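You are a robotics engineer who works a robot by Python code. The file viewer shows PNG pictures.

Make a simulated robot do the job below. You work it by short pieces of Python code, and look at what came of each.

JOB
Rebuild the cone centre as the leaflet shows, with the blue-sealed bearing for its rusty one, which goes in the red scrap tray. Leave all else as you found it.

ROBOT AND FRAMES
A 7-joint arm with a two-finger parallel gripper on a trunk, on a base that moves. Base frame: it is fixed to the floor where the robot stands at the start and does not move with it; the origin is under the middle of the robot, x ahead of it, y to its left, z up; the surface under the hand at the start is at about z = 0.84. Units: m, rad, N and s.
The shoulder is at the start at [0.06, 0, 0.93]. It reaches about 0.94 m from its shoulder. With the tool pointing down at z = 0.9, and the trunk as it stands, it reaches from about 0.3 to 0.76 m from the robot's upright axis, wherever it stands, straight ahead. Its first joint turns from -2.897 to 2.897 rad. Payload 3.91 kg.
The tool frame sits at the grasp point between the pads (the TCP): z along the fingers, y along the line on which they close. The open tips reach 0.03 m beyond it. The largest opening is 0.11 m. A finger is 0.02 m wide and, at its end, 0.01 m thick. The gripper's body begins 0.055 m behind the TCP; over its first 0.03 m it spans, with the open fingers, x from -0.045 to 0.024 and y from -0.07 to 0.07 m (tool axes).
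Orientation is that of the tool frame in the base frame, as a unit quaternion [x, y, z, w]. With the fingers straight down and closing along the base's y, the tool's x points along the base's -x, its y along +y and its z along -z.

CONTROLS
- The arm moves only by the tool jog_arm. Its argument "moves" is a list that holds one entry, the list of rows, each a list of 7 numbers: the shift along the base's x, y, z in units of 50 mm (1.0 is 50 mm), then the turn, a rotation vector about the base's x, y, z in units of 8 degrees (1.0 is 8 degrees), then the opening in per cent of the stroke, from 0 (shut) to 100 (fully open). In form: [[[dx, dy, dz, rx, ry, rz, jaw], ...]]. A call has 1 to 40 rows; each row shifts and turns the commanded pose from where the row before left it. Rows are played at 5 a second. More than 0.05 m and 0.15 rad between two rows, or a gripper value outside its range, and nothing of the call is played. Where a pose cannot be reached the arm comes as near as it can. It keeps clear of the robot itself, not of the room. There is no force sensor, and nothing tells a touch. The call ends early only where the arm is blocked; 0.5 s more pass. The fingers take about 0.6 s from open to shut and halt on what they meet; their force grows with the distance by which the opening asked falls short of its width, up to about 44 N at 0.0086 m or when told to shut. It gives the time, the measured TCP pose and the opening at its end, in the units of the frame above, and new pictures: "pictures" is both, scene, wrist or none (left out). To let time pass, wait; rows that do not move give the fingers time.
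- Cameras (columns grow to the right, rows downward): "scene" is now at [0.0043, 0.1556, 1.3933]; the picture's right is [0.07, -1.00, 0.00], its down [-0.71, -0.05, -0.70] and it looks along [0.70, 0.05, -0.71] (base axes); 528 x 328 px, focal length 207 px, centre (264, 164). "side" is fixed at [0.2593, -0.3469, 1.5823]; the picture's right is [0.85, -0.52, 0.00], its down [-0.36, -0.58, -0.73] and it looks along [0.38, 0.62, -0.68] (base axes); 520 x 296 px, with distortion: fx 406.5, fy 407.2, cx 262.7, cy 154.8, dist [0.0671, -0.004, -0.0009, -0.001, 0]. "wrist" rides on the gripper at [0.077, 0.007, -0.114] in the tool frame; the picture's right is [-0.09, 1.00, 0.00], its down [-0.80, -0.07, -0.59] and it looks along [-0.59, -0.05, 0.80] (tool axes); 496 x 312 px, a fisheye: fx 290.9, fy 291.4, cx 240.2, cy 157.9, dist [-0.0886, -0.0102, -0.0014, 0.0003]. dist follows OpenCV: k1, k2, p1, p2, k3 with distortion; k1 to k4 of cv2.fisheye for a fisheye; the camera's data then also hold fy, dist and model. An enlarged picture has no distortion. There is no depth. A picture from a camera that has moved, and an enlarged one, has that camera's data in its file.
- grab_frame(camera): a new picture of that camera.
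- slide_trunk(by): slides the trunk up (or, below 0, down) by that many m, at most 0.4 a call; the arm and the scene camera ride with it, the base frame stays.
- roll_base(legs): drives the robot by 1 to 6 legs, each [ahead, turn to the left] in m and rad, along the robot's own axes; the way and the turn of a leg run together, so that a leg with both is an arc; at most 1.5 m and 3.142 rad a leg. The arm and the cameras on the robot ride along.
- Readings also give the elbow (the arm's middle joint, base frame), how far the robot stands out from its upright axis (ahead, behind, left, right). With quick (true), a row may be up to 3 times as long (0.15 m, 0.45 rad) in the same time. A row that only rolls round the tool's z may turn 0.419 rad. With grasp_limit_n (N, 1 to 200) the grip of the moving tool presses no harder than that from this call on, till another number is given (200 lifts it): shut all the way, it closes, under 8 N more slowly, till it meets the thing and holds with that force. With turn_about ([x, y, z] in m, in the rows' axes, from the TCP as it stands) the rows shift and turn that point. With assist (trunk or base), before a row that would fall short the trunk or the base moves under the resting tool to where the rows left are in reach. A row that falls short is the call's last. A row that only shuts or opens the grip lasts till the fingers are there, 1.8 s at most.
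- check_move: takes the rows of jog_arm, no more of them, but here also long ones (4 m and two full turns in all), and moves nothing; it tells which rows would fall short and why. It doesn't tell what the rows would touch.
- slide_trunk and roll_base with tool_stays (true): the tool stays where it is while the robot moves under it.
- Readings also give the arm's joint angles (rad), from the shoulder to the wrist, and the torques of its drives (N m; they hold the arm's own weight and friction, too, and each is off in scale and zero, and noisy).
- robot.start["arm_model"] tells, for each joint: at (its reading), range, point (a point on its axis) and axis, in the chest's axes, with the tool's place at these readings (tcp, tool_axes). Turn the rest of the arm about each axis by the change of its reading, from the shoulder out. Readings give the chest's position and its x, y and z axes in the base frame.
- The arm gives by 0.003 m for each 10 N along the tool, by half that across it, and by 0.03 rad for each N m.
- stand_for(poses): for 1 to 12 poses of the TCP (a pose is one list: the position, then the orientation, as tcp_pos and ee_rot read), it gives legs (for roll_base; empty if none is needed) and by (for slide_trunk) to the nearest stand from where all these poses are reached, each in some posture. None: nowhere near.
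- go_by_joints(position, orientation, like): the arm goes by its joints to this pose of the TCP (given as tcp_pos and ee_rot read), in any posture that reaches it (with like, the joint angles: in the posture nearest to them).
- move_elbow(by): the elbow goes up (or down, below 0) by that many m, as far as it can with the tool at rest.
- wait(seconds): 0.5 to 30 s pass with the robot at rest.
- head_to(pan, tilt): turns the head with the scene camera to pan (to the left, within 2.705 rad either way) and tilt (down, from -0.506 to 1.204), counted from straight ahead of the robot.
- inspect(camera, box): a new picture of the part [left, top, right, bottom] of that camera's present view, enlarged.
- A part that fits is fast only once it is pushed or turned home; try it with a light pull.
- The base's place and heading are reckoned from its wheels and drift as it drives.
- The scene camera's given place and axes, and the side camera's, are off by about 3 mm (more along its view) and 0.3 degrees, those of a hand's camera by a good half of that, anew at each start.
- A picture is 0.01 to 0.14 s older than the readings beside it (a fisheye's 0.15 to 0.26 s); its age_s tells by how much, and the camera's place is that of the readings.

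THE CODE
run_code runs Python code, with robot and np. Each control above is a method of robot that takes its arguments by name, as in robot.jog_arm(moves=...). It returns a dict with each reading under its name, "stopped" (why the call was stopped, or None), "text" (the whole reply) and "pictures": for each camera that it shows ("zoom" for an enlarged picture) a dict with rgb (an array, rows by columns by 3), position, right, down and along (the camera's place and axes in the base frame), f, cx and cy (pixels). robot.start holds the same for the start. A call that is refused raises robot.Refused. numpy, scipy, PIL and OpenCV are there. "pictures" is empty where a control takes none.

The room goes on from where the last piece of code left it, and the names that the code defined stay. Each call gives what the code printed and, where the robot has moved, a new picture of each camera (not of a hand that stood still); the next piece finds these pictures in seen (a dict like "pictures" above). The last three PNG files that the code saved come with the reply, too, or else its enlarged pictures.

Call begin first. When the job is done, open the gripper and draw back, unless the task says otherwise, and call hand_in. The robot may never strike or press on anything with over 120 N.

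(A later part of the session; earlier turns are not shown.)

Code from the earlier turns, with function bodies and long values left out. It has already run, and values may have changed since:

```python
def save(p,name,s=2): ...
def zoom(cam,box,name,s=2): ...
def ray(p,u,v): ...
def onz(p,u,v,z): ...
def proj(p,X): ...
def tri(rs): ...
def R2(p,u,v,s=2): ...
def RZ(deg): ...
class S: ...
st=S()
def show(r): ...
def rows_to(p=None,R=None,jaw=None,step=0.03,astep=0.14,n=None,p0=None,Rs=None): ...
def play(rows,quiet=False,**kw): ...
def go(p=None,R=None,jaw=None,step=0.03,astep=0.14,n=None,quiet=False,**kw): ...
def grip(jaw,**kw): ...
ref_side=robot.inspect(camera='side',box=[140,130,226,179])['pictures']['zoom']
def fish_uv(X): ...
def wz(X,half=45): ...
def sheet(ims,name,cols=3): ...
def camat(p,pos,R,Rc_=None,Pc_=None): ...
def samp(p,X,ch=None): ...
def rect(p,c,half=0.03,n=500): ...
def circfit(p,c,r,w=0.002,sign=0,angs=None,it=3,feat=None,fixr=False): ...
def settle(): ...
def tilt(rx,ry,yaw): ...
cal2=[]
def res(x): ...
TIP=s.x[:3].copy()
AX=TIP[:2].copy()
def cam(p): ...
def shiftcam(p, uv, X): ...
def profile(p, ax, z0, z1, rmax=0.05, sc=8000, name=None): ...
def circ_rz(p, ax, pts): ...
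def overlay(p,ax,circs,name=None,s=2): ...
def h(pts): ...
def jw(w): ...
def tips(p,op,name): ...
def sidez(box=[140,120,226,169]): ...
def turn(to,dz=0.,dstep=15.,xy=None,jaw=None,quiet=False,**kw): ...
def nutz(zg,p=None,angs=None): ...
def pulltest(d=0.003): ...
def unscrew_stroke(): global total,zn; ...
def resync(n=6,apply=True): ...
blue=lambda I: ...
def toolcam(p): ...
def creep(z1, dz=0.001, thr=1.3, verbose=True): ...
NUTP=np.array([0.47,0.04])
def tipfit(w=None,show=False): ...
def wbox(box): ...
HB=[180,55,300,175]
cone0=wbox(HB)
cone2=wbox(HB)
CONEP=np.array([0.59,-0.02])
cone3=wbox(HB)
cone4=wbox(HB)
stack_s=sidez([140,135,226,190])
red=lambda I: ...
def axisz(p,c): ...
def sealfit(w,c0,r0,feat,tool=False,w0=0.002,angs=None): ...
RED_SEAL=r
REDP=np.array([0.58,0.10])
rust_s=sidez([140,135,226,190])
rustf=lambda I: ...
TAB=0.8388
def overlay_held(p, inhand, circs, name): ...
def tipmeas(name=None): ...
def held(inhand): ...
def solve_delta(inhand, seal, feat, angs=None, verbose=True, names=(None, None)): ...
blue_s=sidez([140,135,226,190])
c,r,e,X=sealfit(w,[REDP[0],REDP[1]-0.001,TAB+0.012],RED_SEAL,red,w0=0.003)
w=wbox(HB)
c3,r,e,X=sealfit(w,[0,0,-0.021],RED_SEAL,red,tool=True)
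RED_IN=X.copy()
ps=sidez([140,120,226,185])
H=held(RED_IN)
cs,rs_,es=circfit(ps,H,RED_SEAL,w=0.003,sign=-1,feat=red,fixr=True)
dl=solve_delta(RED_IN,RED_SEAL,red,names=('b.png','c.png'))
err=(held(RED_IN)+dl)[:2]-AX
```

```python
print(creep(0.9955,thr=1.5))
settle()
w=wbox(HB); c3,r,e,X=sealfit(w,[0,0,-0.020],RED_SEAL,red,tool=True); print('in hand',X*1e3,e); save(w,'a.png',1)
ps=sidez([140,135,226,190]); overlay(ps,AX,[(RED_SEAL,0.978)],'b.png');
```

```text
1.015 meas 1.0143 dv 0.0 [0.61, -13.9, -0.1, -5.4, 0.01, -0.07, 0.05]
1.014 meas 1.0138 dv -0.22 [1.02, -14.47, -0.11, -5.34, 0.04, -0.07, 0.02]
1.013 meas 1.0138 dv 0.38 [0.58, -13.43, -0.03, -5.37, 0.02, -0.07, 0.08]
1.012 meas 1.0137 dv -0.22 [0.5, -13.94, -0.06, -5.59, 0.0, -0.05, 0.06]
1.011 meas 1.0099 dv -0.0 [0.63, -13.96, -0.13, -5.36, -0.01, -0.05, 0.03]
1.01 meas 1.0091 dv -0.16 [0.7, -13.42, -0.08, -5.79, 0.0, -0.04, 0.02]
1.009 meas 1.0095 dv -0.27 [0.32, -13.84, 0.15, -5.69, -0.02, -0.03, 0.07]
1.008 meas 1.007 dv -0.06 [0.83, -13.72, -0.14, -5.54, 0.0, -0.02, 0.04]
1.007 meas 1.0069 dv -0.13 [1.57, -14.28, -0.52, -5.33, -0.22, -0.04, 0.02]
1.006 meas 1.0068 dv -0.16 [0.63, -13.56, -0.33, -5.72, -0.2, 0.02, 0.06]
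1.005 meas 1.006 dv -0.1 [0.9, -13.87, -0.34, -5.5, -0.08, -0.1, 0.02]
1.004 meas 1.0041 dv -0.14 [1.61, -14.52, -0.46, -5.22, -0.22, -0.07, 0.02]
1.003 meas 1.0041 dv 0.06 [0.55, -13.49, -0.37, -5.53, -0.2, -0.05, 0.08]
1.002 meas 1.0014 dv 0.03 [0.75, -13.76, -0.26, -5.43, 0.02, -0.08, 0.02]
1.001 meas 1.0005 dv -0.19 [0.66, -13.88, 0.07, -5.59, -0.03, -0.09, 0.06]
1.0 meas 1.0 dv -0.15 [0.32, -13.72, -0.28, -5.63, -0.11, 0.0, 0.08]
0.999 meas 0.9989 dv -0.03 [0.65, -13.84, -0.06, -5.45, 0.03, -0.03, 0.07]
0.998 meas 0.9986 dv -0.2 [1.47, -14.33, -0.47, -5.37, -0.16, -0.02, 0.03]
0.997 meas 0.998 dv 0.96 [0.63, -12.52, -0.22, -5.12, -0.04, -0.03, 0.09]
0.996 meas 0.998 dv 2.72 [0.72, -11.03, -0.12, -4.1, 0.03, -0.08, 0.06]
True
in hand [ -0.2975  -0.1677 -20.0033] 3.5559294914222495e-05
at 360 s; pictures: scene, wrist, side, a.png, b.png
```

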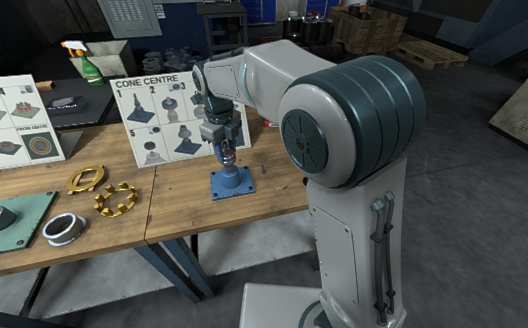

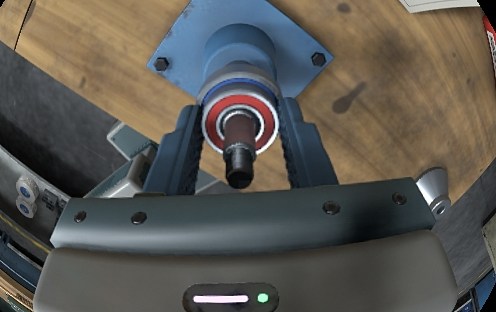

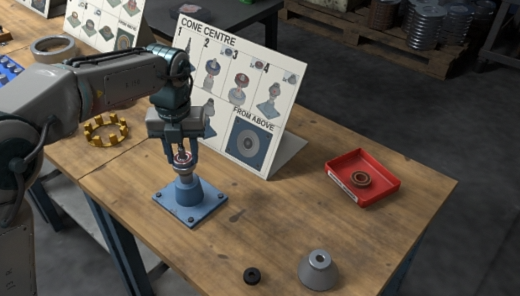

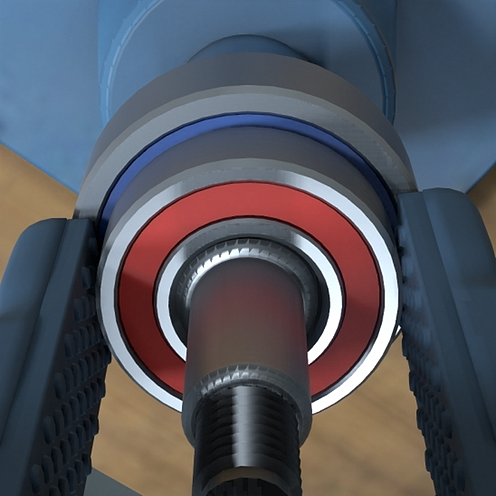

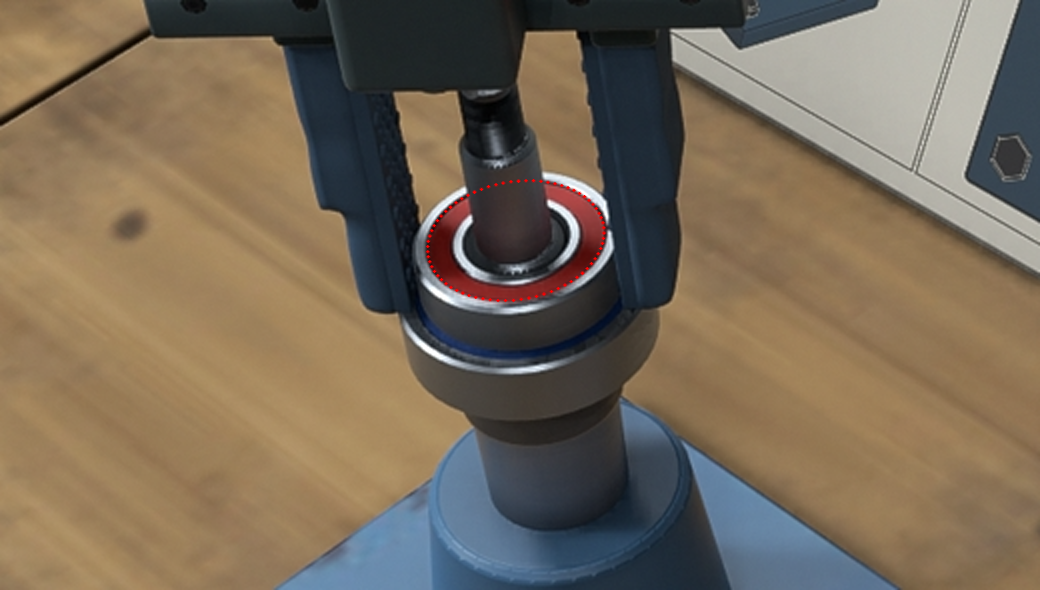

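```python
go(st.p+[0,0,0.0018],quiet=True)
grip(jw(0.062))
go([st.p[0],st.p[1],1.08],step=0.012,quiet=True)
turn(0,dstep=20,quiet=True)
go([0.55,0.08,1.07],quiet=True)
red_s=sidez([140,135,226,190]); sheet([stack_s['rgb'],red_s['rgb']],'a.png',cols=2)
go([*CONEP,0.98],quiet=True)
resync(6)
go([*CONEP,0.94],step=0.01); settle()
def conefit(w,c0,tool=False):
    q=toolcam(w) if tool else cam(w); best=None
    for dx in (-0.002,-0.001,0,0.001,0.002):
        for dy in (-0.002,-0.001,0,0.001,0.002):
            c,r,e=circfit(q,np.array(c0)+[dx,dy,0],CONE_R,w=0.0006,sign=0,it=2,angs=np.arange(0,360,5))
            if abs(r-CONE_R)<0.0006 and (best is None or e<best[2]): best=(c,r,e)
    c,r,e=best; o=q['position']; return c,r,e,o+(c-o)*CONE_R/r
CONE_R=0.0209
for nm,w in [('cone0',cone0),('cone2',cone2),('cone3',cone3),('cone4',cone4)]:
    print(nm,conefit(w,[0,0,-0.02],tool=True))
w=wz([*CONEP,0.892],half=60); c,r,e,X=conefit(w,[*CONEP,0.892]); print(c,r,e,X)
overlay(cam(w),c[:2],[(r,c[2])],'b.png');
```

```text
t 361.3 tcp [0.4481 0.2952 0.9975] err_mm [-1.  -2.1 -0.3] rot_err_deg [ 0. -0.  0.] open 0.0619 stop None
   q [-0.717, 0.291, -0.084, 1.618, 0.024, 1.232, 2.721] tq [0.54, -13.85, -0.12, -5.25, -0.03, -0.04, 0.04]
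resync [ 0.18 -1.14 -0.55] +- [0.2  0.3  0.32]
t 372.9 tcp [ 0.5889 -0.0209  0.9381] err_mm [-1.1 -0.9 -1.9] rot_err_deg [ 0.23 -0.23 -0.  ] open 0.0619 stop None
   q [0.021, 0.442, -0.03, 1.566, 0.017, 1.133, -0.054] tq [0.66, -16.42, 0.06, -5.13, -0.01, 0.03, 0.05]
cone0 (array([-0.0001, -0.0002, -0.02  ]), np.float64(0.020806525911153312), 2.255749806502963e-05, array([ 0.0003, -0.0002, -0.0206]))
cone2 (array([-0.0001, -0.0002, -0.02  ]), np.float64(0.02080850924490797), 2.3950438272682048e-05, array([ 0.0003, -0.0002, -0.0206]))
cone3 (array([-0.    , -0.0002, -0.02  ]), np.float64(0.020829407124368066), 3.431284873434831e-05, array([ 0.0003, -0.0002, -0.0204]))
cone4 (array([ 0.0018, -0.0004, -0.02  ]), np.float64(0.02133297809837893), 3.0557756136853284e-05, array([ 0.0002, -0.0003, -0.0173]))
[ 0.591  -0.0206  0.892 ] 0.021090630999114988 1.3459584606018496e-05 [ 0.5903 -0.0205  0.8934]
at 374 s; pictures: scene, wrist, side, a.png, b.png
```

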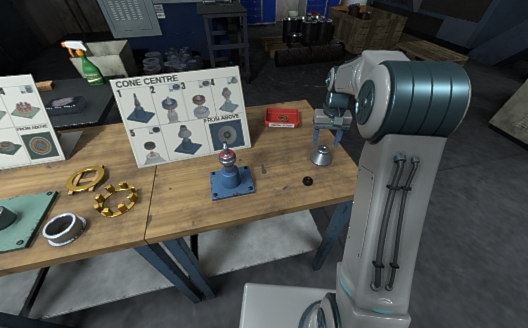

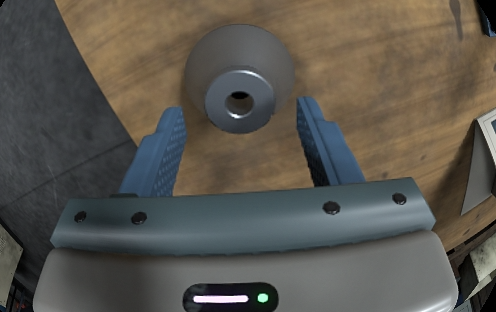

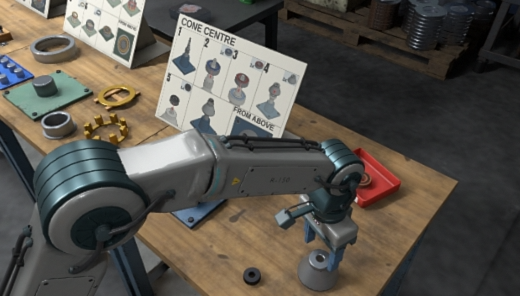

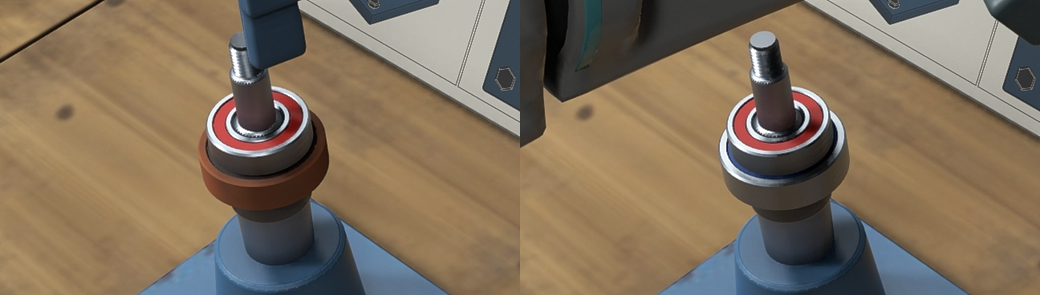

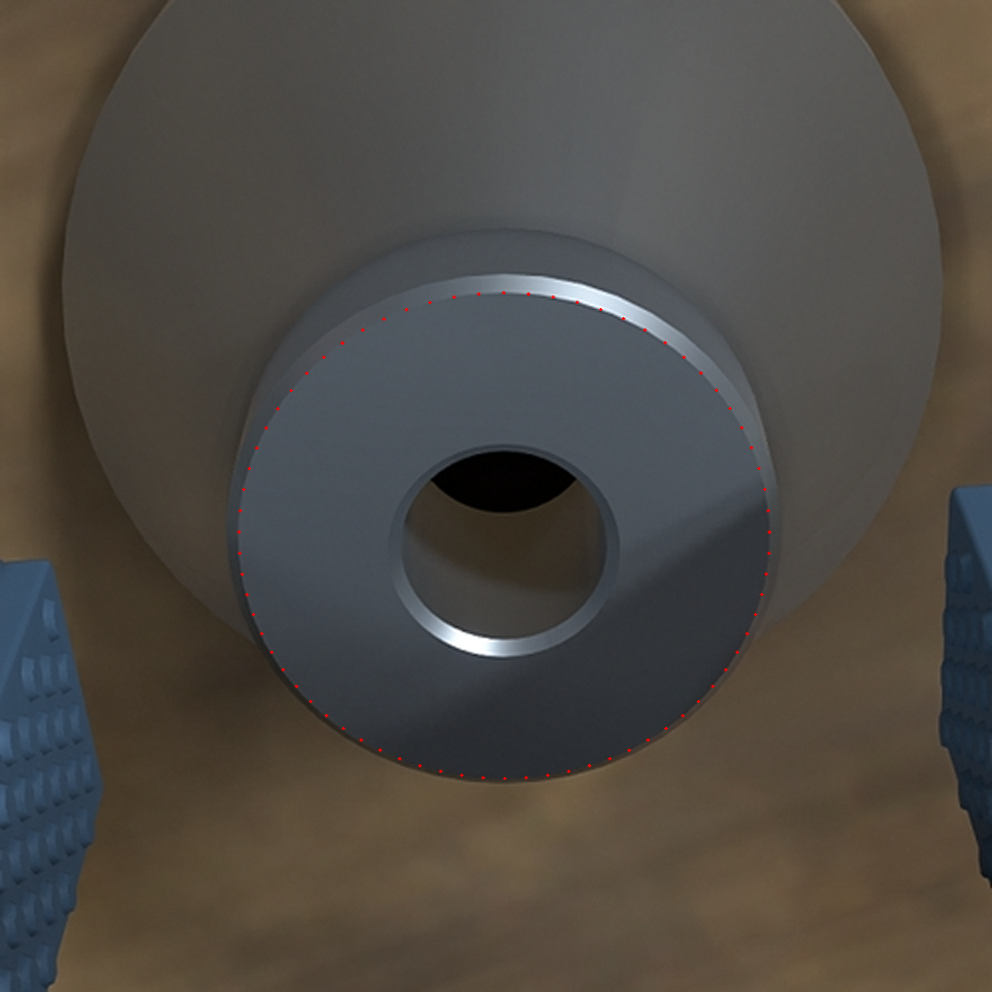

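```python
go([X[0],X[1],X[2]+0.0205],step=0.006); settle()
w=wbox(HB); c,r,e,X=conefit(w,[0,0,-0.0205],tool=True); print('before grip',X*1e3,e)
assert e<1e-4 and np.linalg.norm(X[:2])<0.002 and -0.022<X[2]<-0.0192
grip(0,grasp_limit_n=40); settle()
w=wbox(HB); c,r,e,X=conefit(w,[0,0,-0.0205],tool=True); print('gripped',X*1e3,e)
go(st.p+[0,0,0.012],step=0.002,quiet=True)
go([st.p[0],st.p[1],0.97],step=0.008,quiet=True); settle()
w=wbox(HB); c,r,e,X=conefit(w,[0,0,-0.0205],tool=True); print('lifted',X*1e3,e); CONE_IN=X.copy()
sheet([cone2['rgb'],w['rgb']],'a.png',cols=2)
```

```text
t 374.8 tcp [ 0.5893 -0.0221  0.9119] err_mm [-1.  -1.6 -2. ] rot_err_deg [ 0.23 -0.23 -0.11] open 0.0619 stop None
   q [0.021, 0.466, -0.028, 1.604, 0.019, 1.07, -0.054] tq [0.54, -16.71, 0.04, -5.06, 0.03, -0.04, 0.06]
before grip [ -0.4218  -0.6446 -20.1804] 5.338912404992402e-05
t 376.4 tcp [ 0.5892 -0.0225  0.9124] err_mm [-1.1 -2.  -1.5] rot_err_deg [ 0.23 -0.23 -0.11] open 0.0434 stop None
   q [0.021, 0.466, -0.028, 1.604, 0.019, 1.07, -0.056] tq [0.57, -16.46, 0.35, -4.81, 0.22, -0.09, 0.09]
gripped [ -0.2604  -0.193  -20.6617] 3.848971505813689e-05
lifted [ -0.267   -0.197  -20.6544] 3.3877789950138154e-05
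at 381 s; pictures: scene, wrist, side, a.png
```

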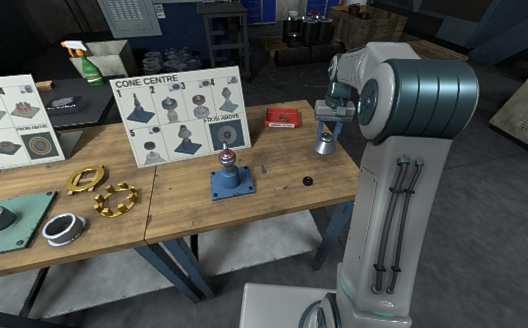

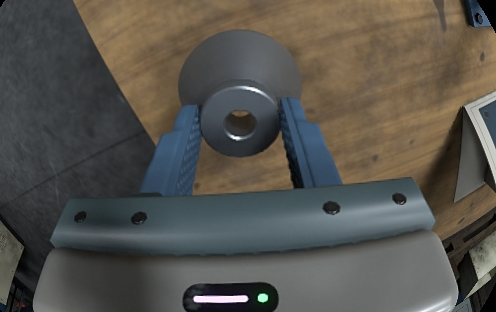

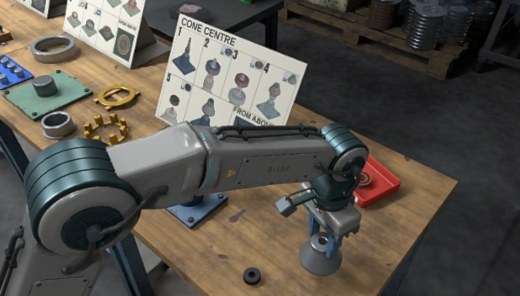

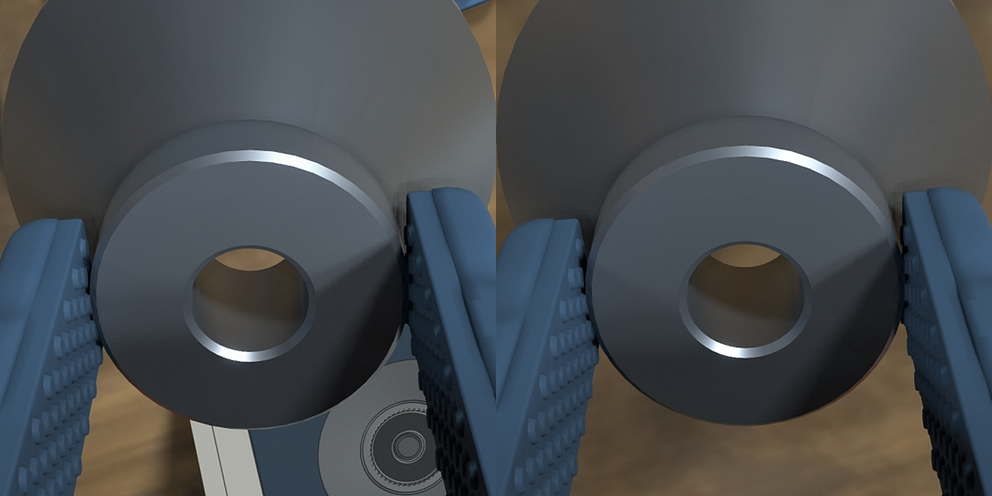

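```python
go([0.56,0.04,1.125],step=0.018,quiet=True)
go([0.47,0.20,1.125],step=0.018,quiet=True)
go([*AX,1.125],step=0.012,quiet=True)
turn(-120,dstep=10,quiet=True)
resync(8)
go([*(AX-(held(CONE_IN)-st.p)[:2]),1.105],step=0.005); settle()
def cone_side(name=None,box=[135,105,225,180]):
    ps=sidez(box); H=held(CONE_IN); best=None
    for dx in (-0.001,0,0.001):
        for dy in (-0.001,0,0.001):
            c,r,e=circfit(ps,H+[dx,dy,0],0.0092,w=0.0008,sign=1,it=3)
            if best is None or e<best[2]: best=(c,r,e)
    c,r,e=best
    print('side: bore centre-axis',np.round((c[:2]-AX)*1e3,2),'r',round(r*1e3,2),'fit',round(e*1e3,3),'tally',np.round((H[:2]-AX)*1e3,2),'top z',round(H[2],4))
    if name: overlay(ps,AX,[(0.009,H[2]),(0.0209,H[2]),(0.042,H[2]-0.047),(0.042,H[2]-0.0525)],name)
    return c
cone_side('a.png')
w=wbox(HB); print(conefit(w,[0,0,-0.0205],tool=True)); save(w,'b.png',1)
```

```text
resync [ 0.23  0.92 -1.23] +- [0.23 0.21 0.25]
t 398.1 tcp [0.448 0.295 1.104] err_mm [-1.1 -1.9 -1. ] rot_err_deg [-0.21  0.14  0.1 ] open 0.0434 stop None
   q [-0.702, 0.265, -0.068, 1.346, 0.017, 1.534, 2.726] tq [0.43, -17.98, -0.22, -7.99, -0.03, 0.04, 0.08]
side: bore centre-axis [-0.37 -0.17] r 8.79 fit 0.075 tally [0. 0.] top z 1.0843
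(array([-0.0004, -0.0002, -0.0205]), np.float64(0.020908539226375287), 1.9979991791173324e-05, array([-0.0004, -0.0002, -0.0204]))
at 399 s; pictures: scene, wrist, side, a.png, b.png
```

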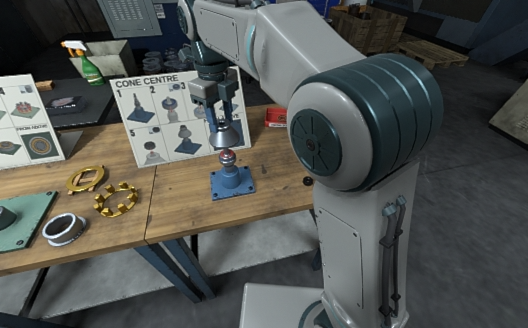

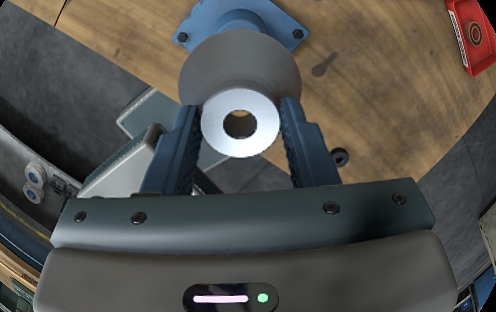

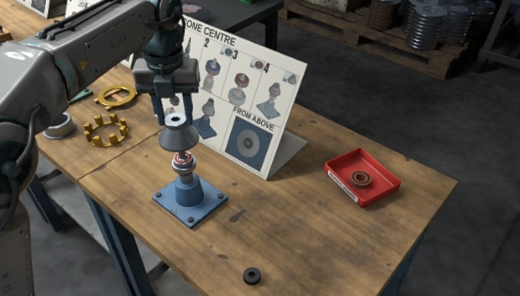

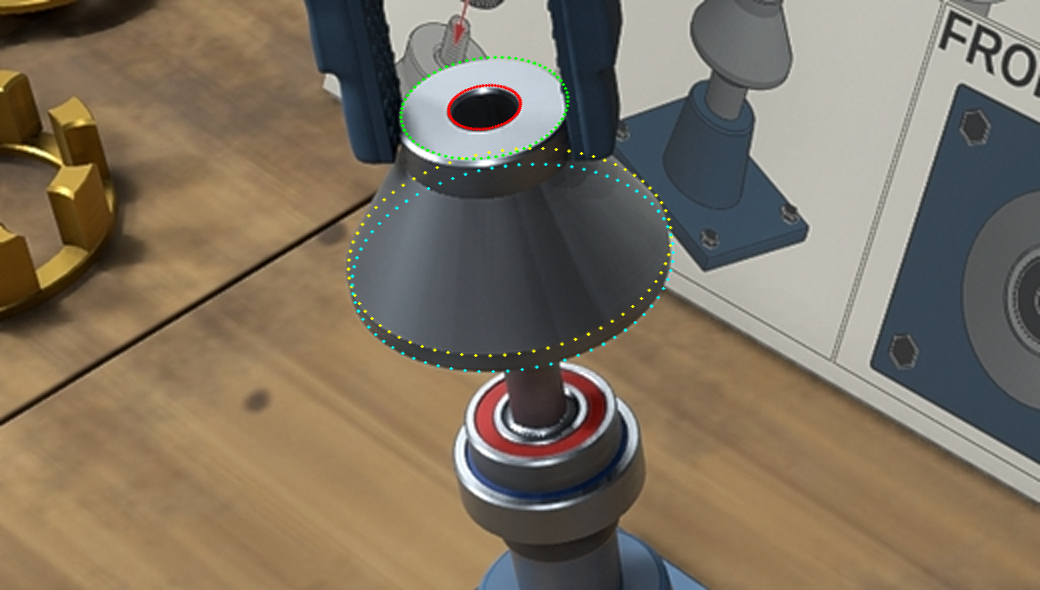

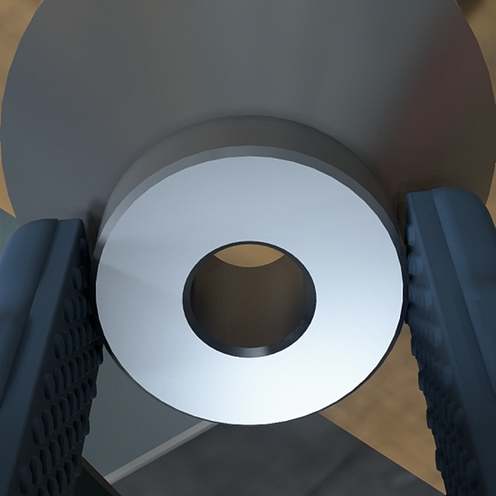

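```python
go([st.p[0]+0.0003,st.p[1]+0.0002,1.078],step=0.004); settle()
cone_side()
print(creep(1.054,dz=0.002,thr=2.0))
settle(); cone_side('a.png')
save(wbox([198,80,284,166]),'b.png')
```

```text
t 400.6 tcp [0.4493 0.2942 1.0767] err_mm [-0.1 -2.9 -1.3] rot_err_deg [-0.21  0.14  0.1 ] open 0.0434 stop None
   q [-0.702, 0.267, -0.068, 1.421, 0.017, 1.457, 2.726] tq [0.64, -17.34, 0.1, -7.58, 0.01, 0.07, 0.08]
side: bore centre-axis [-0.1  -0.92] r 8.81 fit 0.069 tally [0.3 0.2] top z 1.0573
1.076 meas 1.0755 dv 0.0 [0.85, -18.01, -0.02, -7.82, 0.01, -0.09, 0.0]
1.074 meas 1.0733 dv 0.4 [0.78, -17.95, -0.07, -7.45, -0.01, -0.04, 0.03]
1.072 meas 1.073 dv 0.12 [0.39, -17.54, -0.02, -7.74, -0.01, 0.02, 0.08]
1.07 meas 1.0703 dv 0.22 [0.76, -17.32, -0.04, -7.71, -0.01, -0.02, 0.08]
1.068 meas 1.0681 dv 0.57 [0.44, -17.34, -0.27, -7.35, 0.0, -0.06, 0.1]
1.066 meas 1.0666 dv 0.17 [0.59, -17.26, -0.22, -7.79, 0.04, -0.03, 0.07]
1.064 meas 1.0635 dv 0.26 [0.34, -17.1, -0.12, -7.78, 0.03, -0.04, 0.07]
1.062 meas 1.0624 dv 0.08 [0.7, -17.29, -0.07, -7.86, 0.01, -0.02, 0.09]
1.06 meas 1.0613 dv 0.44 [0.53, -17.2, -0.15, -7.55, 0.06, 0.09, 0.07]
1.058 meas 1.0585 dv 0.32 [0.71, -16.94, -0.16, -7.8, 0.02, 0.01, 0.08]
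1.056 meas 1.0574 dv 0.26 [1.04, -16.91, -0.26, -7.87, 0.01, 0.0, 0.03]
1.054 meas 1.0538 dv -0.05 [0.52, -17.79, -0.05, -7.74, -0.02, 0.05, 0.05]
False
side: bore centre-axis [-0.16  0.11] r 8.77 fit 0.064 tally [0.3 0.2] top z 1.0333
at 409 s; pictures: scene, wrist, side, a.png, b.png
```

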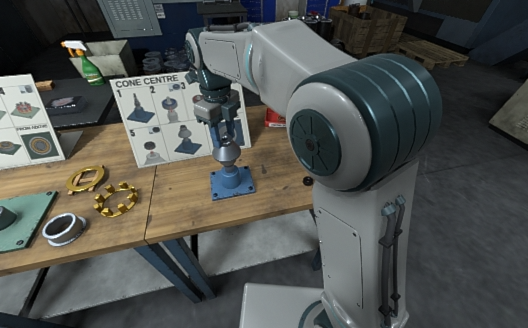

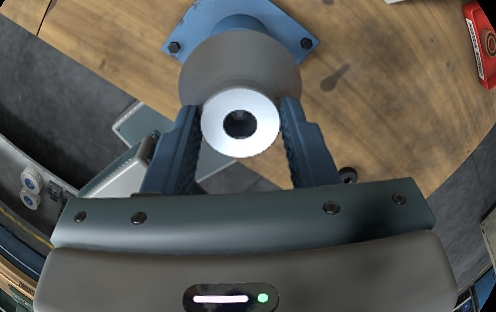

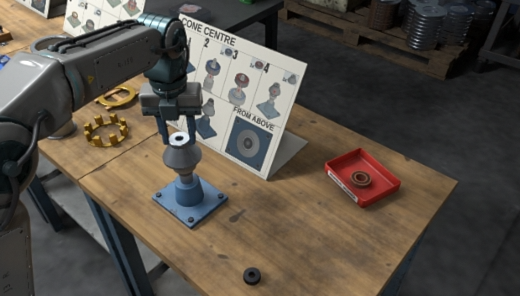

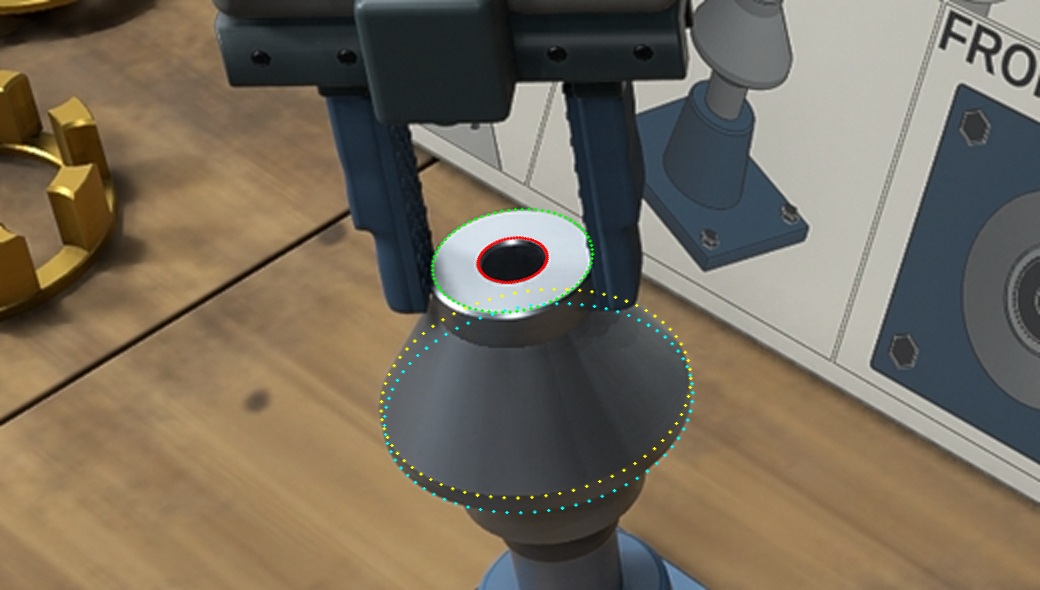

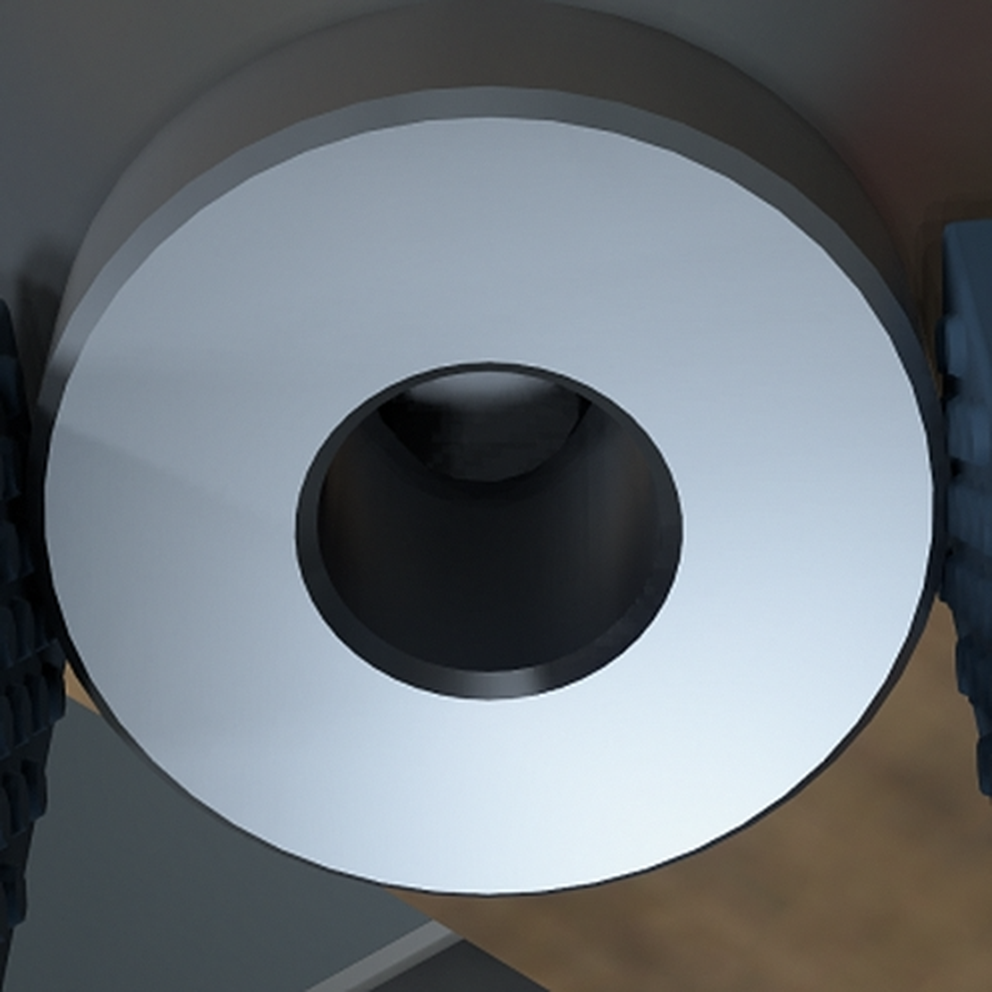

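```python
print(creep(1.021,dz=0.0012,thr=2.6))
settle(); 
ps=sidez([140,130,226,179]); overlay(ps,AX,[(0.022,1.004),(0.042,0.958),(0.042,0.953)],'a.png')
w=wbox(HB); print(conefit(w,[0,0,-0.0205],tool=True)); sheet([cone0['rgb'],w['rgb']],'b.png',cols=2)
```

```text
1.0528 meas 1.0531 dv 0.0 [0.83, -17.21, -0.06, -7.75, 0.03, 0.0, 0.05]
1.0516 meas 1.051 dv -0.17 [0.56, -17.65, -0.07, -7.7, 0.01, -0.07, 0.05]
1.0504 meas 1.0516 dv 0.28 [1.08, -17.78, -0.12, -7.27, -0.12, 0.0, 0.07]
1.0492 meas 1.0519 dv 1.74 [0.76, -15.88, -0.6, -6.67, -0.25, 0.24, 0.08]
1.048 meas 1.0475 dv -0.09 [1.39, -17.49, -0.71, -7.69, -0.32, 0.05, 0.04]
1.0468 meas 1.0473 dv 0.21 [1.07, -17.85, -0.48, -7.21, -0.29, 0.23, 0.06]
1.0456 meas 1.0461 dv 0.2 [1.16, -18.09, -0.46, -7.1, -0.26, 0.24, 0.03]
1.0444 meas 1.0449 dv 0.23 [1.41, -17.16, -0.49, -7.54, -0.33, 0.14, 0.04]
1.0432 meas 1.0444 dv 0.46 [0.92, -17.83, -0.39, -6.97, -0.23, 0.17, 0.09]
1.042 meas 1.0427 dv 0.11 [1.22, -17.11, -0.65, -7.68, -0.5, 0.13, 0.1]
1.0408 meas 1.0408 dv 0.42 [0.84, -17.86, -0.52, -7.0, -0.39, 0.25, 0.08]
1.0396 meas 1.0394 dv 0.31 [0.98, -17.79, -0.55, -7.14, -0.28, 0.3, 0.08]
1.0384 meas 1.0395 dv 0.31 [1.2, -17.0, -0.81, -7.54, -0.45, 0.16, 0.1]
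1.0372 meas 1.0363 dv 0.28 [1.54, -17.26, -0.78, -7.44, -0.48, 0.05, 0.04]
1.036 meas 1.0367 dv 0.32 [1.02, -17.83, -0.81, -7.11, -0.22, 0.2, 0.06]
1.0348 meas 1.035 dv 0.49 [1.62, -16.97, -0.79, -7.37, -0.46, 0.1, 0.06]
1.0336 meas 1.034 dv 0.37 [0.76, -17.73, -0.5, -7.11, -0.38, 0.25, 0.08]
1.0324 meas 1.0335 dv 0.24 [0.73, -18.11, -0.64, -7.05, -0.35, 0.26, 0.07]
1.0312 meas 1.0311 dv 0.62 [1.19, -17.46, -0.37, -7.0, -0.19, 0.31, 0.04]
1.03 meas 1.0295 dv 0.71 [1.5, -17.02, -0.74, -7.13, -0.25, 0.01, 0.04]
1.0288 meas 1.0295 dv 0.2 [0.81, -18.02, -0.47, -7.14, -0.35, 0.28, 0.09]
1.0276 meas 1.0285 dv 0.26 [0.87, -18.09, -0.45, -7.04, -0.39, 0.27, 0.09]
1.0264 meas 1.0279 dv 0.41 [1.01, -17.45, -0.54, -7.21, -0.32, 0.41, 0.08]
1.0252 meas 1.0257 dv 0.02 [1.25, -17.51, -0.59, -7.57, -0.46, 0.13, 0.08]
1.024 meas 1.0257 dv 2.06 [0.68, -16.47, -0.59, -6.05, -0.3, 0.4, 0.05]
1.0228 meas 1.0257 dv 4.24 [1.67, -13.63, -0.92, -5.29, -0.34, 0.02, 0.05]
True
(array([-0.0004, -0.0002, -0.0205]), np.float64(0.020897801034320138), 1.862029860831213e-05, array([-0.0004, -0.0002, -0.0205]))
at 422 s; pictures: scene, wrist, side, a.png, b.png
```

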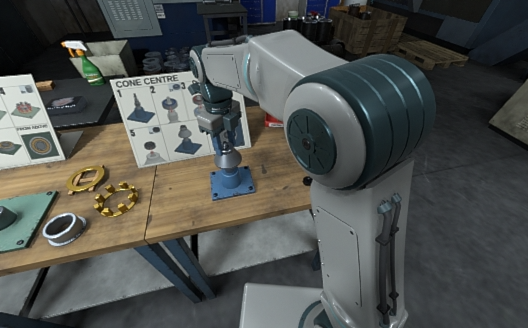

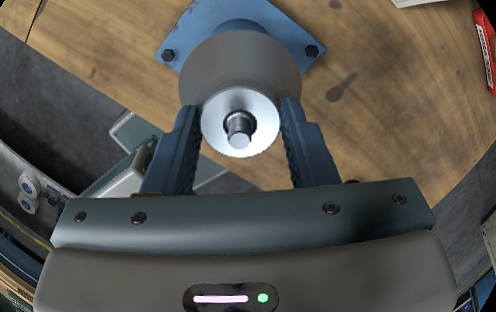

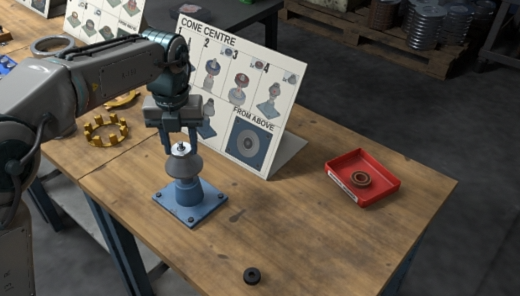

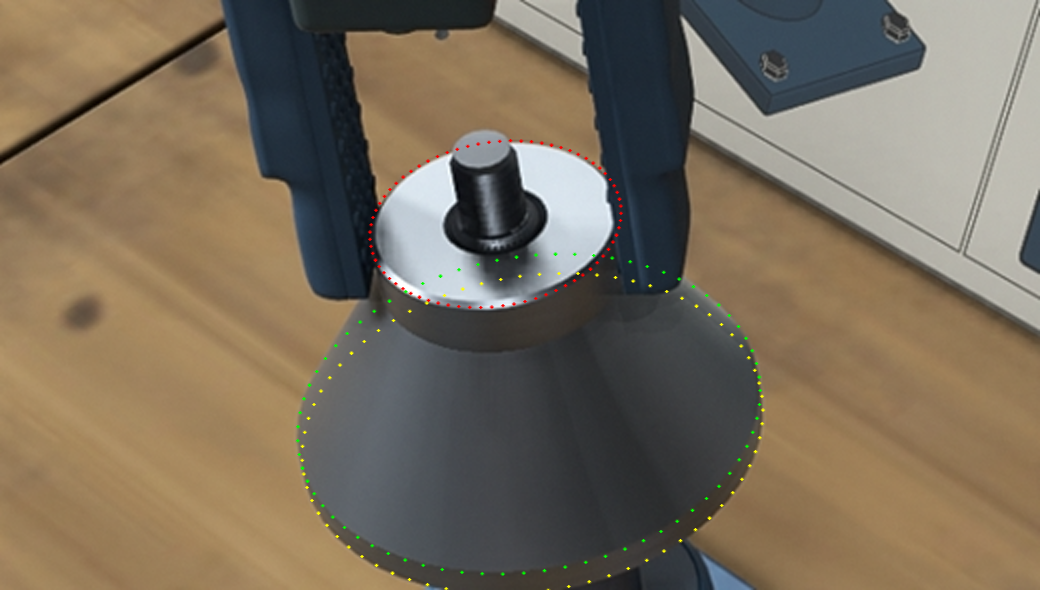

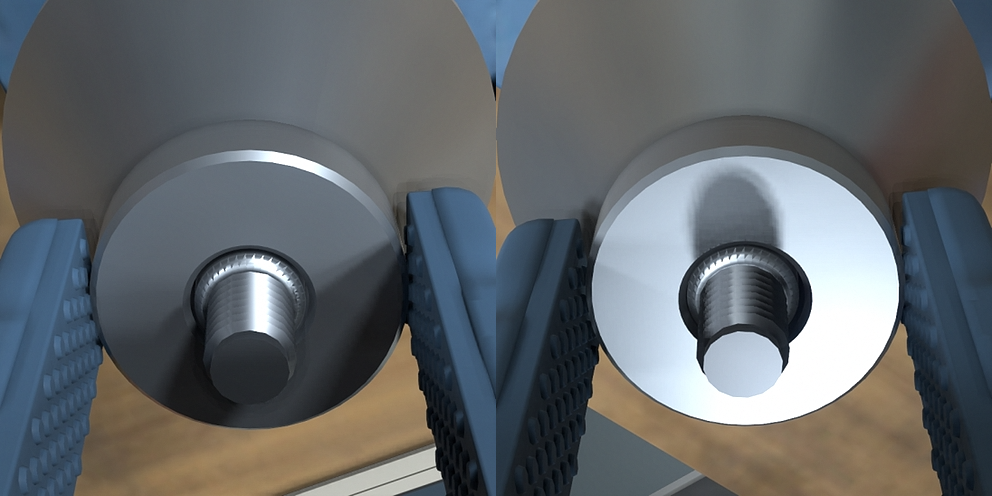

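```python
go(st.p+[0,0,0.0015],quiet=True)
grip(jw(0.064))
go([st.p[0],st.p[1],1.085],step=0.012,quiet=True)
turn(0,dstep=20,quiet=True)
go([0.48,0.10,1.07],quiet=True)
cone_s=sidez([140,130,226,179]); sheet([ref_side['rgb'],cone_s['rgb']],'a.png',cols=2)
go([*NUTP,0.95],jaw=jw(0.056),quiet=True)
turn(-120,dstep=20,quiet=True)
resync(6)
go([*NUTP,0.905],step=0.01); settle()
w=wz([*NUTP,0.853],half=50); save(w,'b.png')
```

```text
t 423.7 tcp [0.4486 0.2953 1.0227] err_mm [-0.8 -1.8 -1.6] rot_err_deg [-0.1  -0.06  0.  ] open 0.0636 stop None
   q [-0.705, 0.279, -0.066, 1.559, 0.017, 1.306, 2.728] tq [0.79, -13.74, -0.03, -5.21, -0.01, -0.05, 0.03]
resync [-0.08 -0.87  0.53] +- [0.28 0.18 0.21]
t 436.3 tcp [0.469  0.0384 0.9047] err_mm [-1.  -1.6 -0.3] rot_err_deg [ 0. -0.  0.] open 0.0556 stop None
   q [-0.262, 0.201, -0.187, 2.035, 0.047, 0.911, 2.145] tq [0.39, -11.73, 0.02, -4.72, -0.04, -0.07, 0.1]
at 437 s; pictures: scene, wrist, side, a.png, b.png
```

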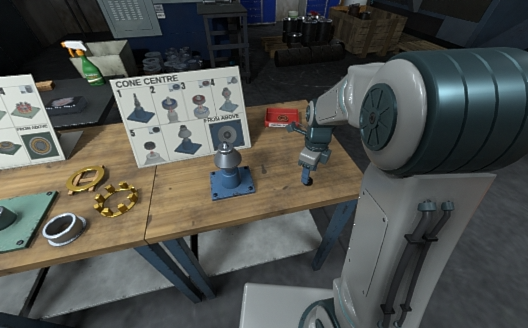

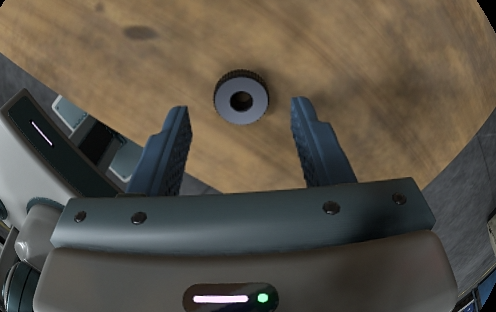

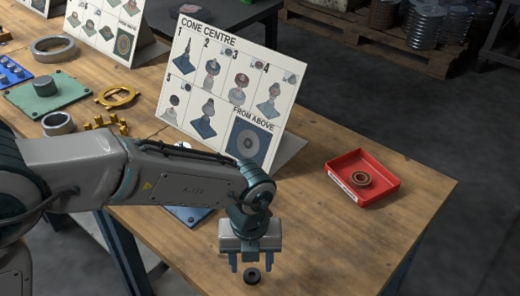

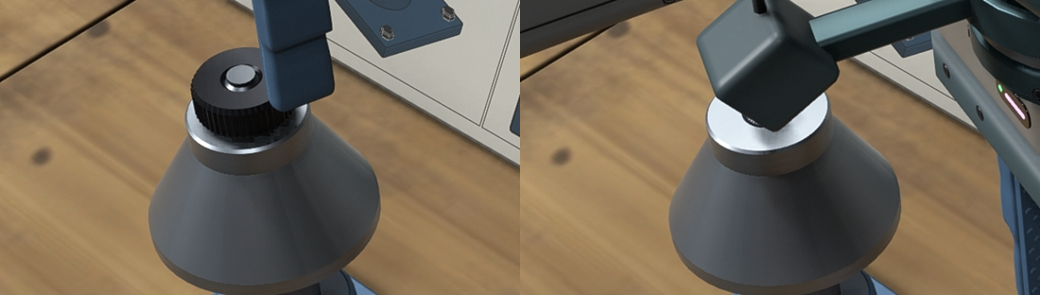

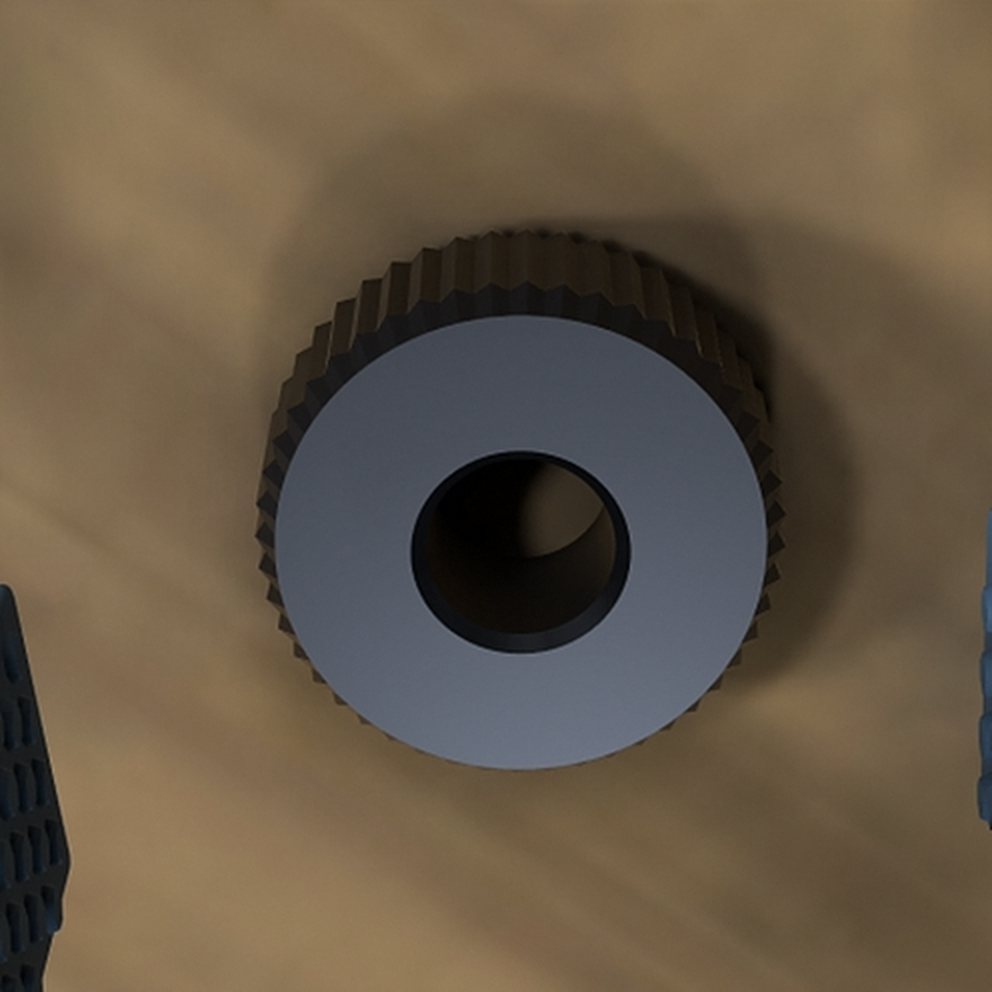

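```python
for i in (8,9,11):
    q=shiftcam(cam(cal2[i]),cal2[i]['uv'],TIP)
    print(circfit(q,[*AX,1.0199],0.0074,w=0.0005,sign=1), circfit(q,[*AX,1.0199],0.0164,w=0.0006,sign=-1))
NUT_RI=0.00735; NUT_RO=0.01645
def nutfit(w,c0,tool=False,w0=0.002):
    q=toolcam(w) if tool else cam(w)
    c,r,e=circfit(q,c0,NUT_RI,w=w0,sign=1,it=4)
    c2,r2,e2=circfit(q,c,r*NUT_RO/NUT_RI,w=0.0005,sign=0,it=3)
    o=q['position']; X=o+(c-o)*NUT_RO/r2
    print('  nutfit',np.round(c*1e3,2),round(r*1e3,3),round(e*1e3,3),'|',np.round(c2*1e3,2),round(r2*1e3,3),round(e2*1e3,3),'->',np.round(X*1e3,2))
    return c,r,e,X
c,r,e,X=nutfit(w,[*NUTP,TAB+0.0145])
```

```text
(array([0.449 , 0.297 , 1.0199]), np.float64(0.007365898507401649), 9.994506231660906e-06) (array([0.449 , 0.2969, 1.0199]), np.float64(0.016488990610235756), 3.976739687370362e-05)
(array([0.4492, 0.2972, 1.0199]), np.float64(0.007385015277733678), 9.519359890145396e-06) (array([0.4493, 0.2972, 1.0199]), np.float64(0.016519593374042518), 3.196674565567048e-05)
(array([0.449 , 0.2971, 1.0199]), np.float64(0.007346079729018967), 1.0146311923110978e-05) (array([0.449 , 0.297 , 1.0199]), np.float64(0.016520917222655356), 1.961309062846646e-05)
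  nutfit [469.88  38.95 853.3 ] 7.317 0.01 | [469.89  38.96 853.3 ] 16.467 0.01 -> [469.93  39.02 853.47]
at 437 s; pictures: none, as the robot has not moved
```

```python
NUT_RO=0.0165
go([X[0],X[1],0.8725],step=0.007); settle()
w=wbox(HB); c,r,e,X=nutfit(w,[0,0,-0.0195],tool=True)
assert e<1e-4 and np.linalg.norm(X[:2])<0.002
grip(0,grasp_limit_n=25); settle()
go([st.p[0],st.p[1],0.89],step=0.005,quiet=True)
go([st.p[0],st.p[1],1.085],step=0.025,quiet=True); settle()
w=wbox(HB); c,r,e,X=nutfit(w,[0,0,-0.0195],tool=True); NUT_IN=X.copy()
go([*AX,1.085],step=0.025,quiet=True)
resync(6)
go([*(AX-(held(NUT_IN)-st.p)[:2]),1.062],step=0.005); settle()
wn=wbox(HB); save(wn,'a.png')
ps=sidez([140,115,226,164]); H=held(NUT_IN)
cs,rs_,es=circfit(ps,H,NUT_RI,w=0.0012,sign=1); print('side',(cs-H)*1e3,rs_,es)
overlay(ps,AX,[(NUT_RI,H[2]),(NUT_RO,H[2])],'b.png');
```

```text
t 438.3 tcp [0.4699 0.0373 0.8736] err_mm [-0.  -1.7  1.1] rot_err_deg [ 0.  -0.   0.1] open 0.0556 stop None
   q [-0.255, 0.25, -0.183, 2.075, 0.063, 0.822, 2.129] tq [0.63, -11.87, -0.26, -4.44, 0.0, -0.07, 0.07]
  nutfit [ -0.54   0.05 -19.5 ] 7.29 0.01 | [ -0.55   0.05 -19.5 ] 16.416 0.01 -> [ -0.15   0.02 -20.17]
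t 440.3 tcp [0.4701 0.0375 0.8736] err_mm [ 0.2 -1.5  1.1] rot_err_deg [ 0.  -0.   0.1] open 0.0349 stop None
   q [-0.255, 0.25, -0.183, 2.075, 0.063, 0.822, 2.129] tq [0.49, -11.66, -0.21, -4.4, 0.01, -0.04, 0.04]
  nutfit [ -0.32  -0.15 -19.5 ] 7.292 0.01 | [ -0.32  -0.16 -19.5 ] 16.44 0.02 -> [ -0.04  -0.18 -19.98]
resync [ 1.22 -0.01  0.38] +- [0.15 0.25 0.17]
t 452.0 tcp [0.4489 0.2958 1.0619] err_mm [-0.2 -1.3 -0.1] rot_err_deg [ 0.  -0.   0.1] open 0.0349 stop None
   q [-0.609, 0.267, 0.054, 1.468, -0.014, 1.408, 2.758] tq [0.67, -14.01, 0.14, -6.02, 0.04, 0.03, 0.06]
side [-0.1103 -0.0301  0.    ] 0.007053719407035395 9.7918951485925e-05
at 453 s; pictures: scene, wrist, side, a.png, b.png
```

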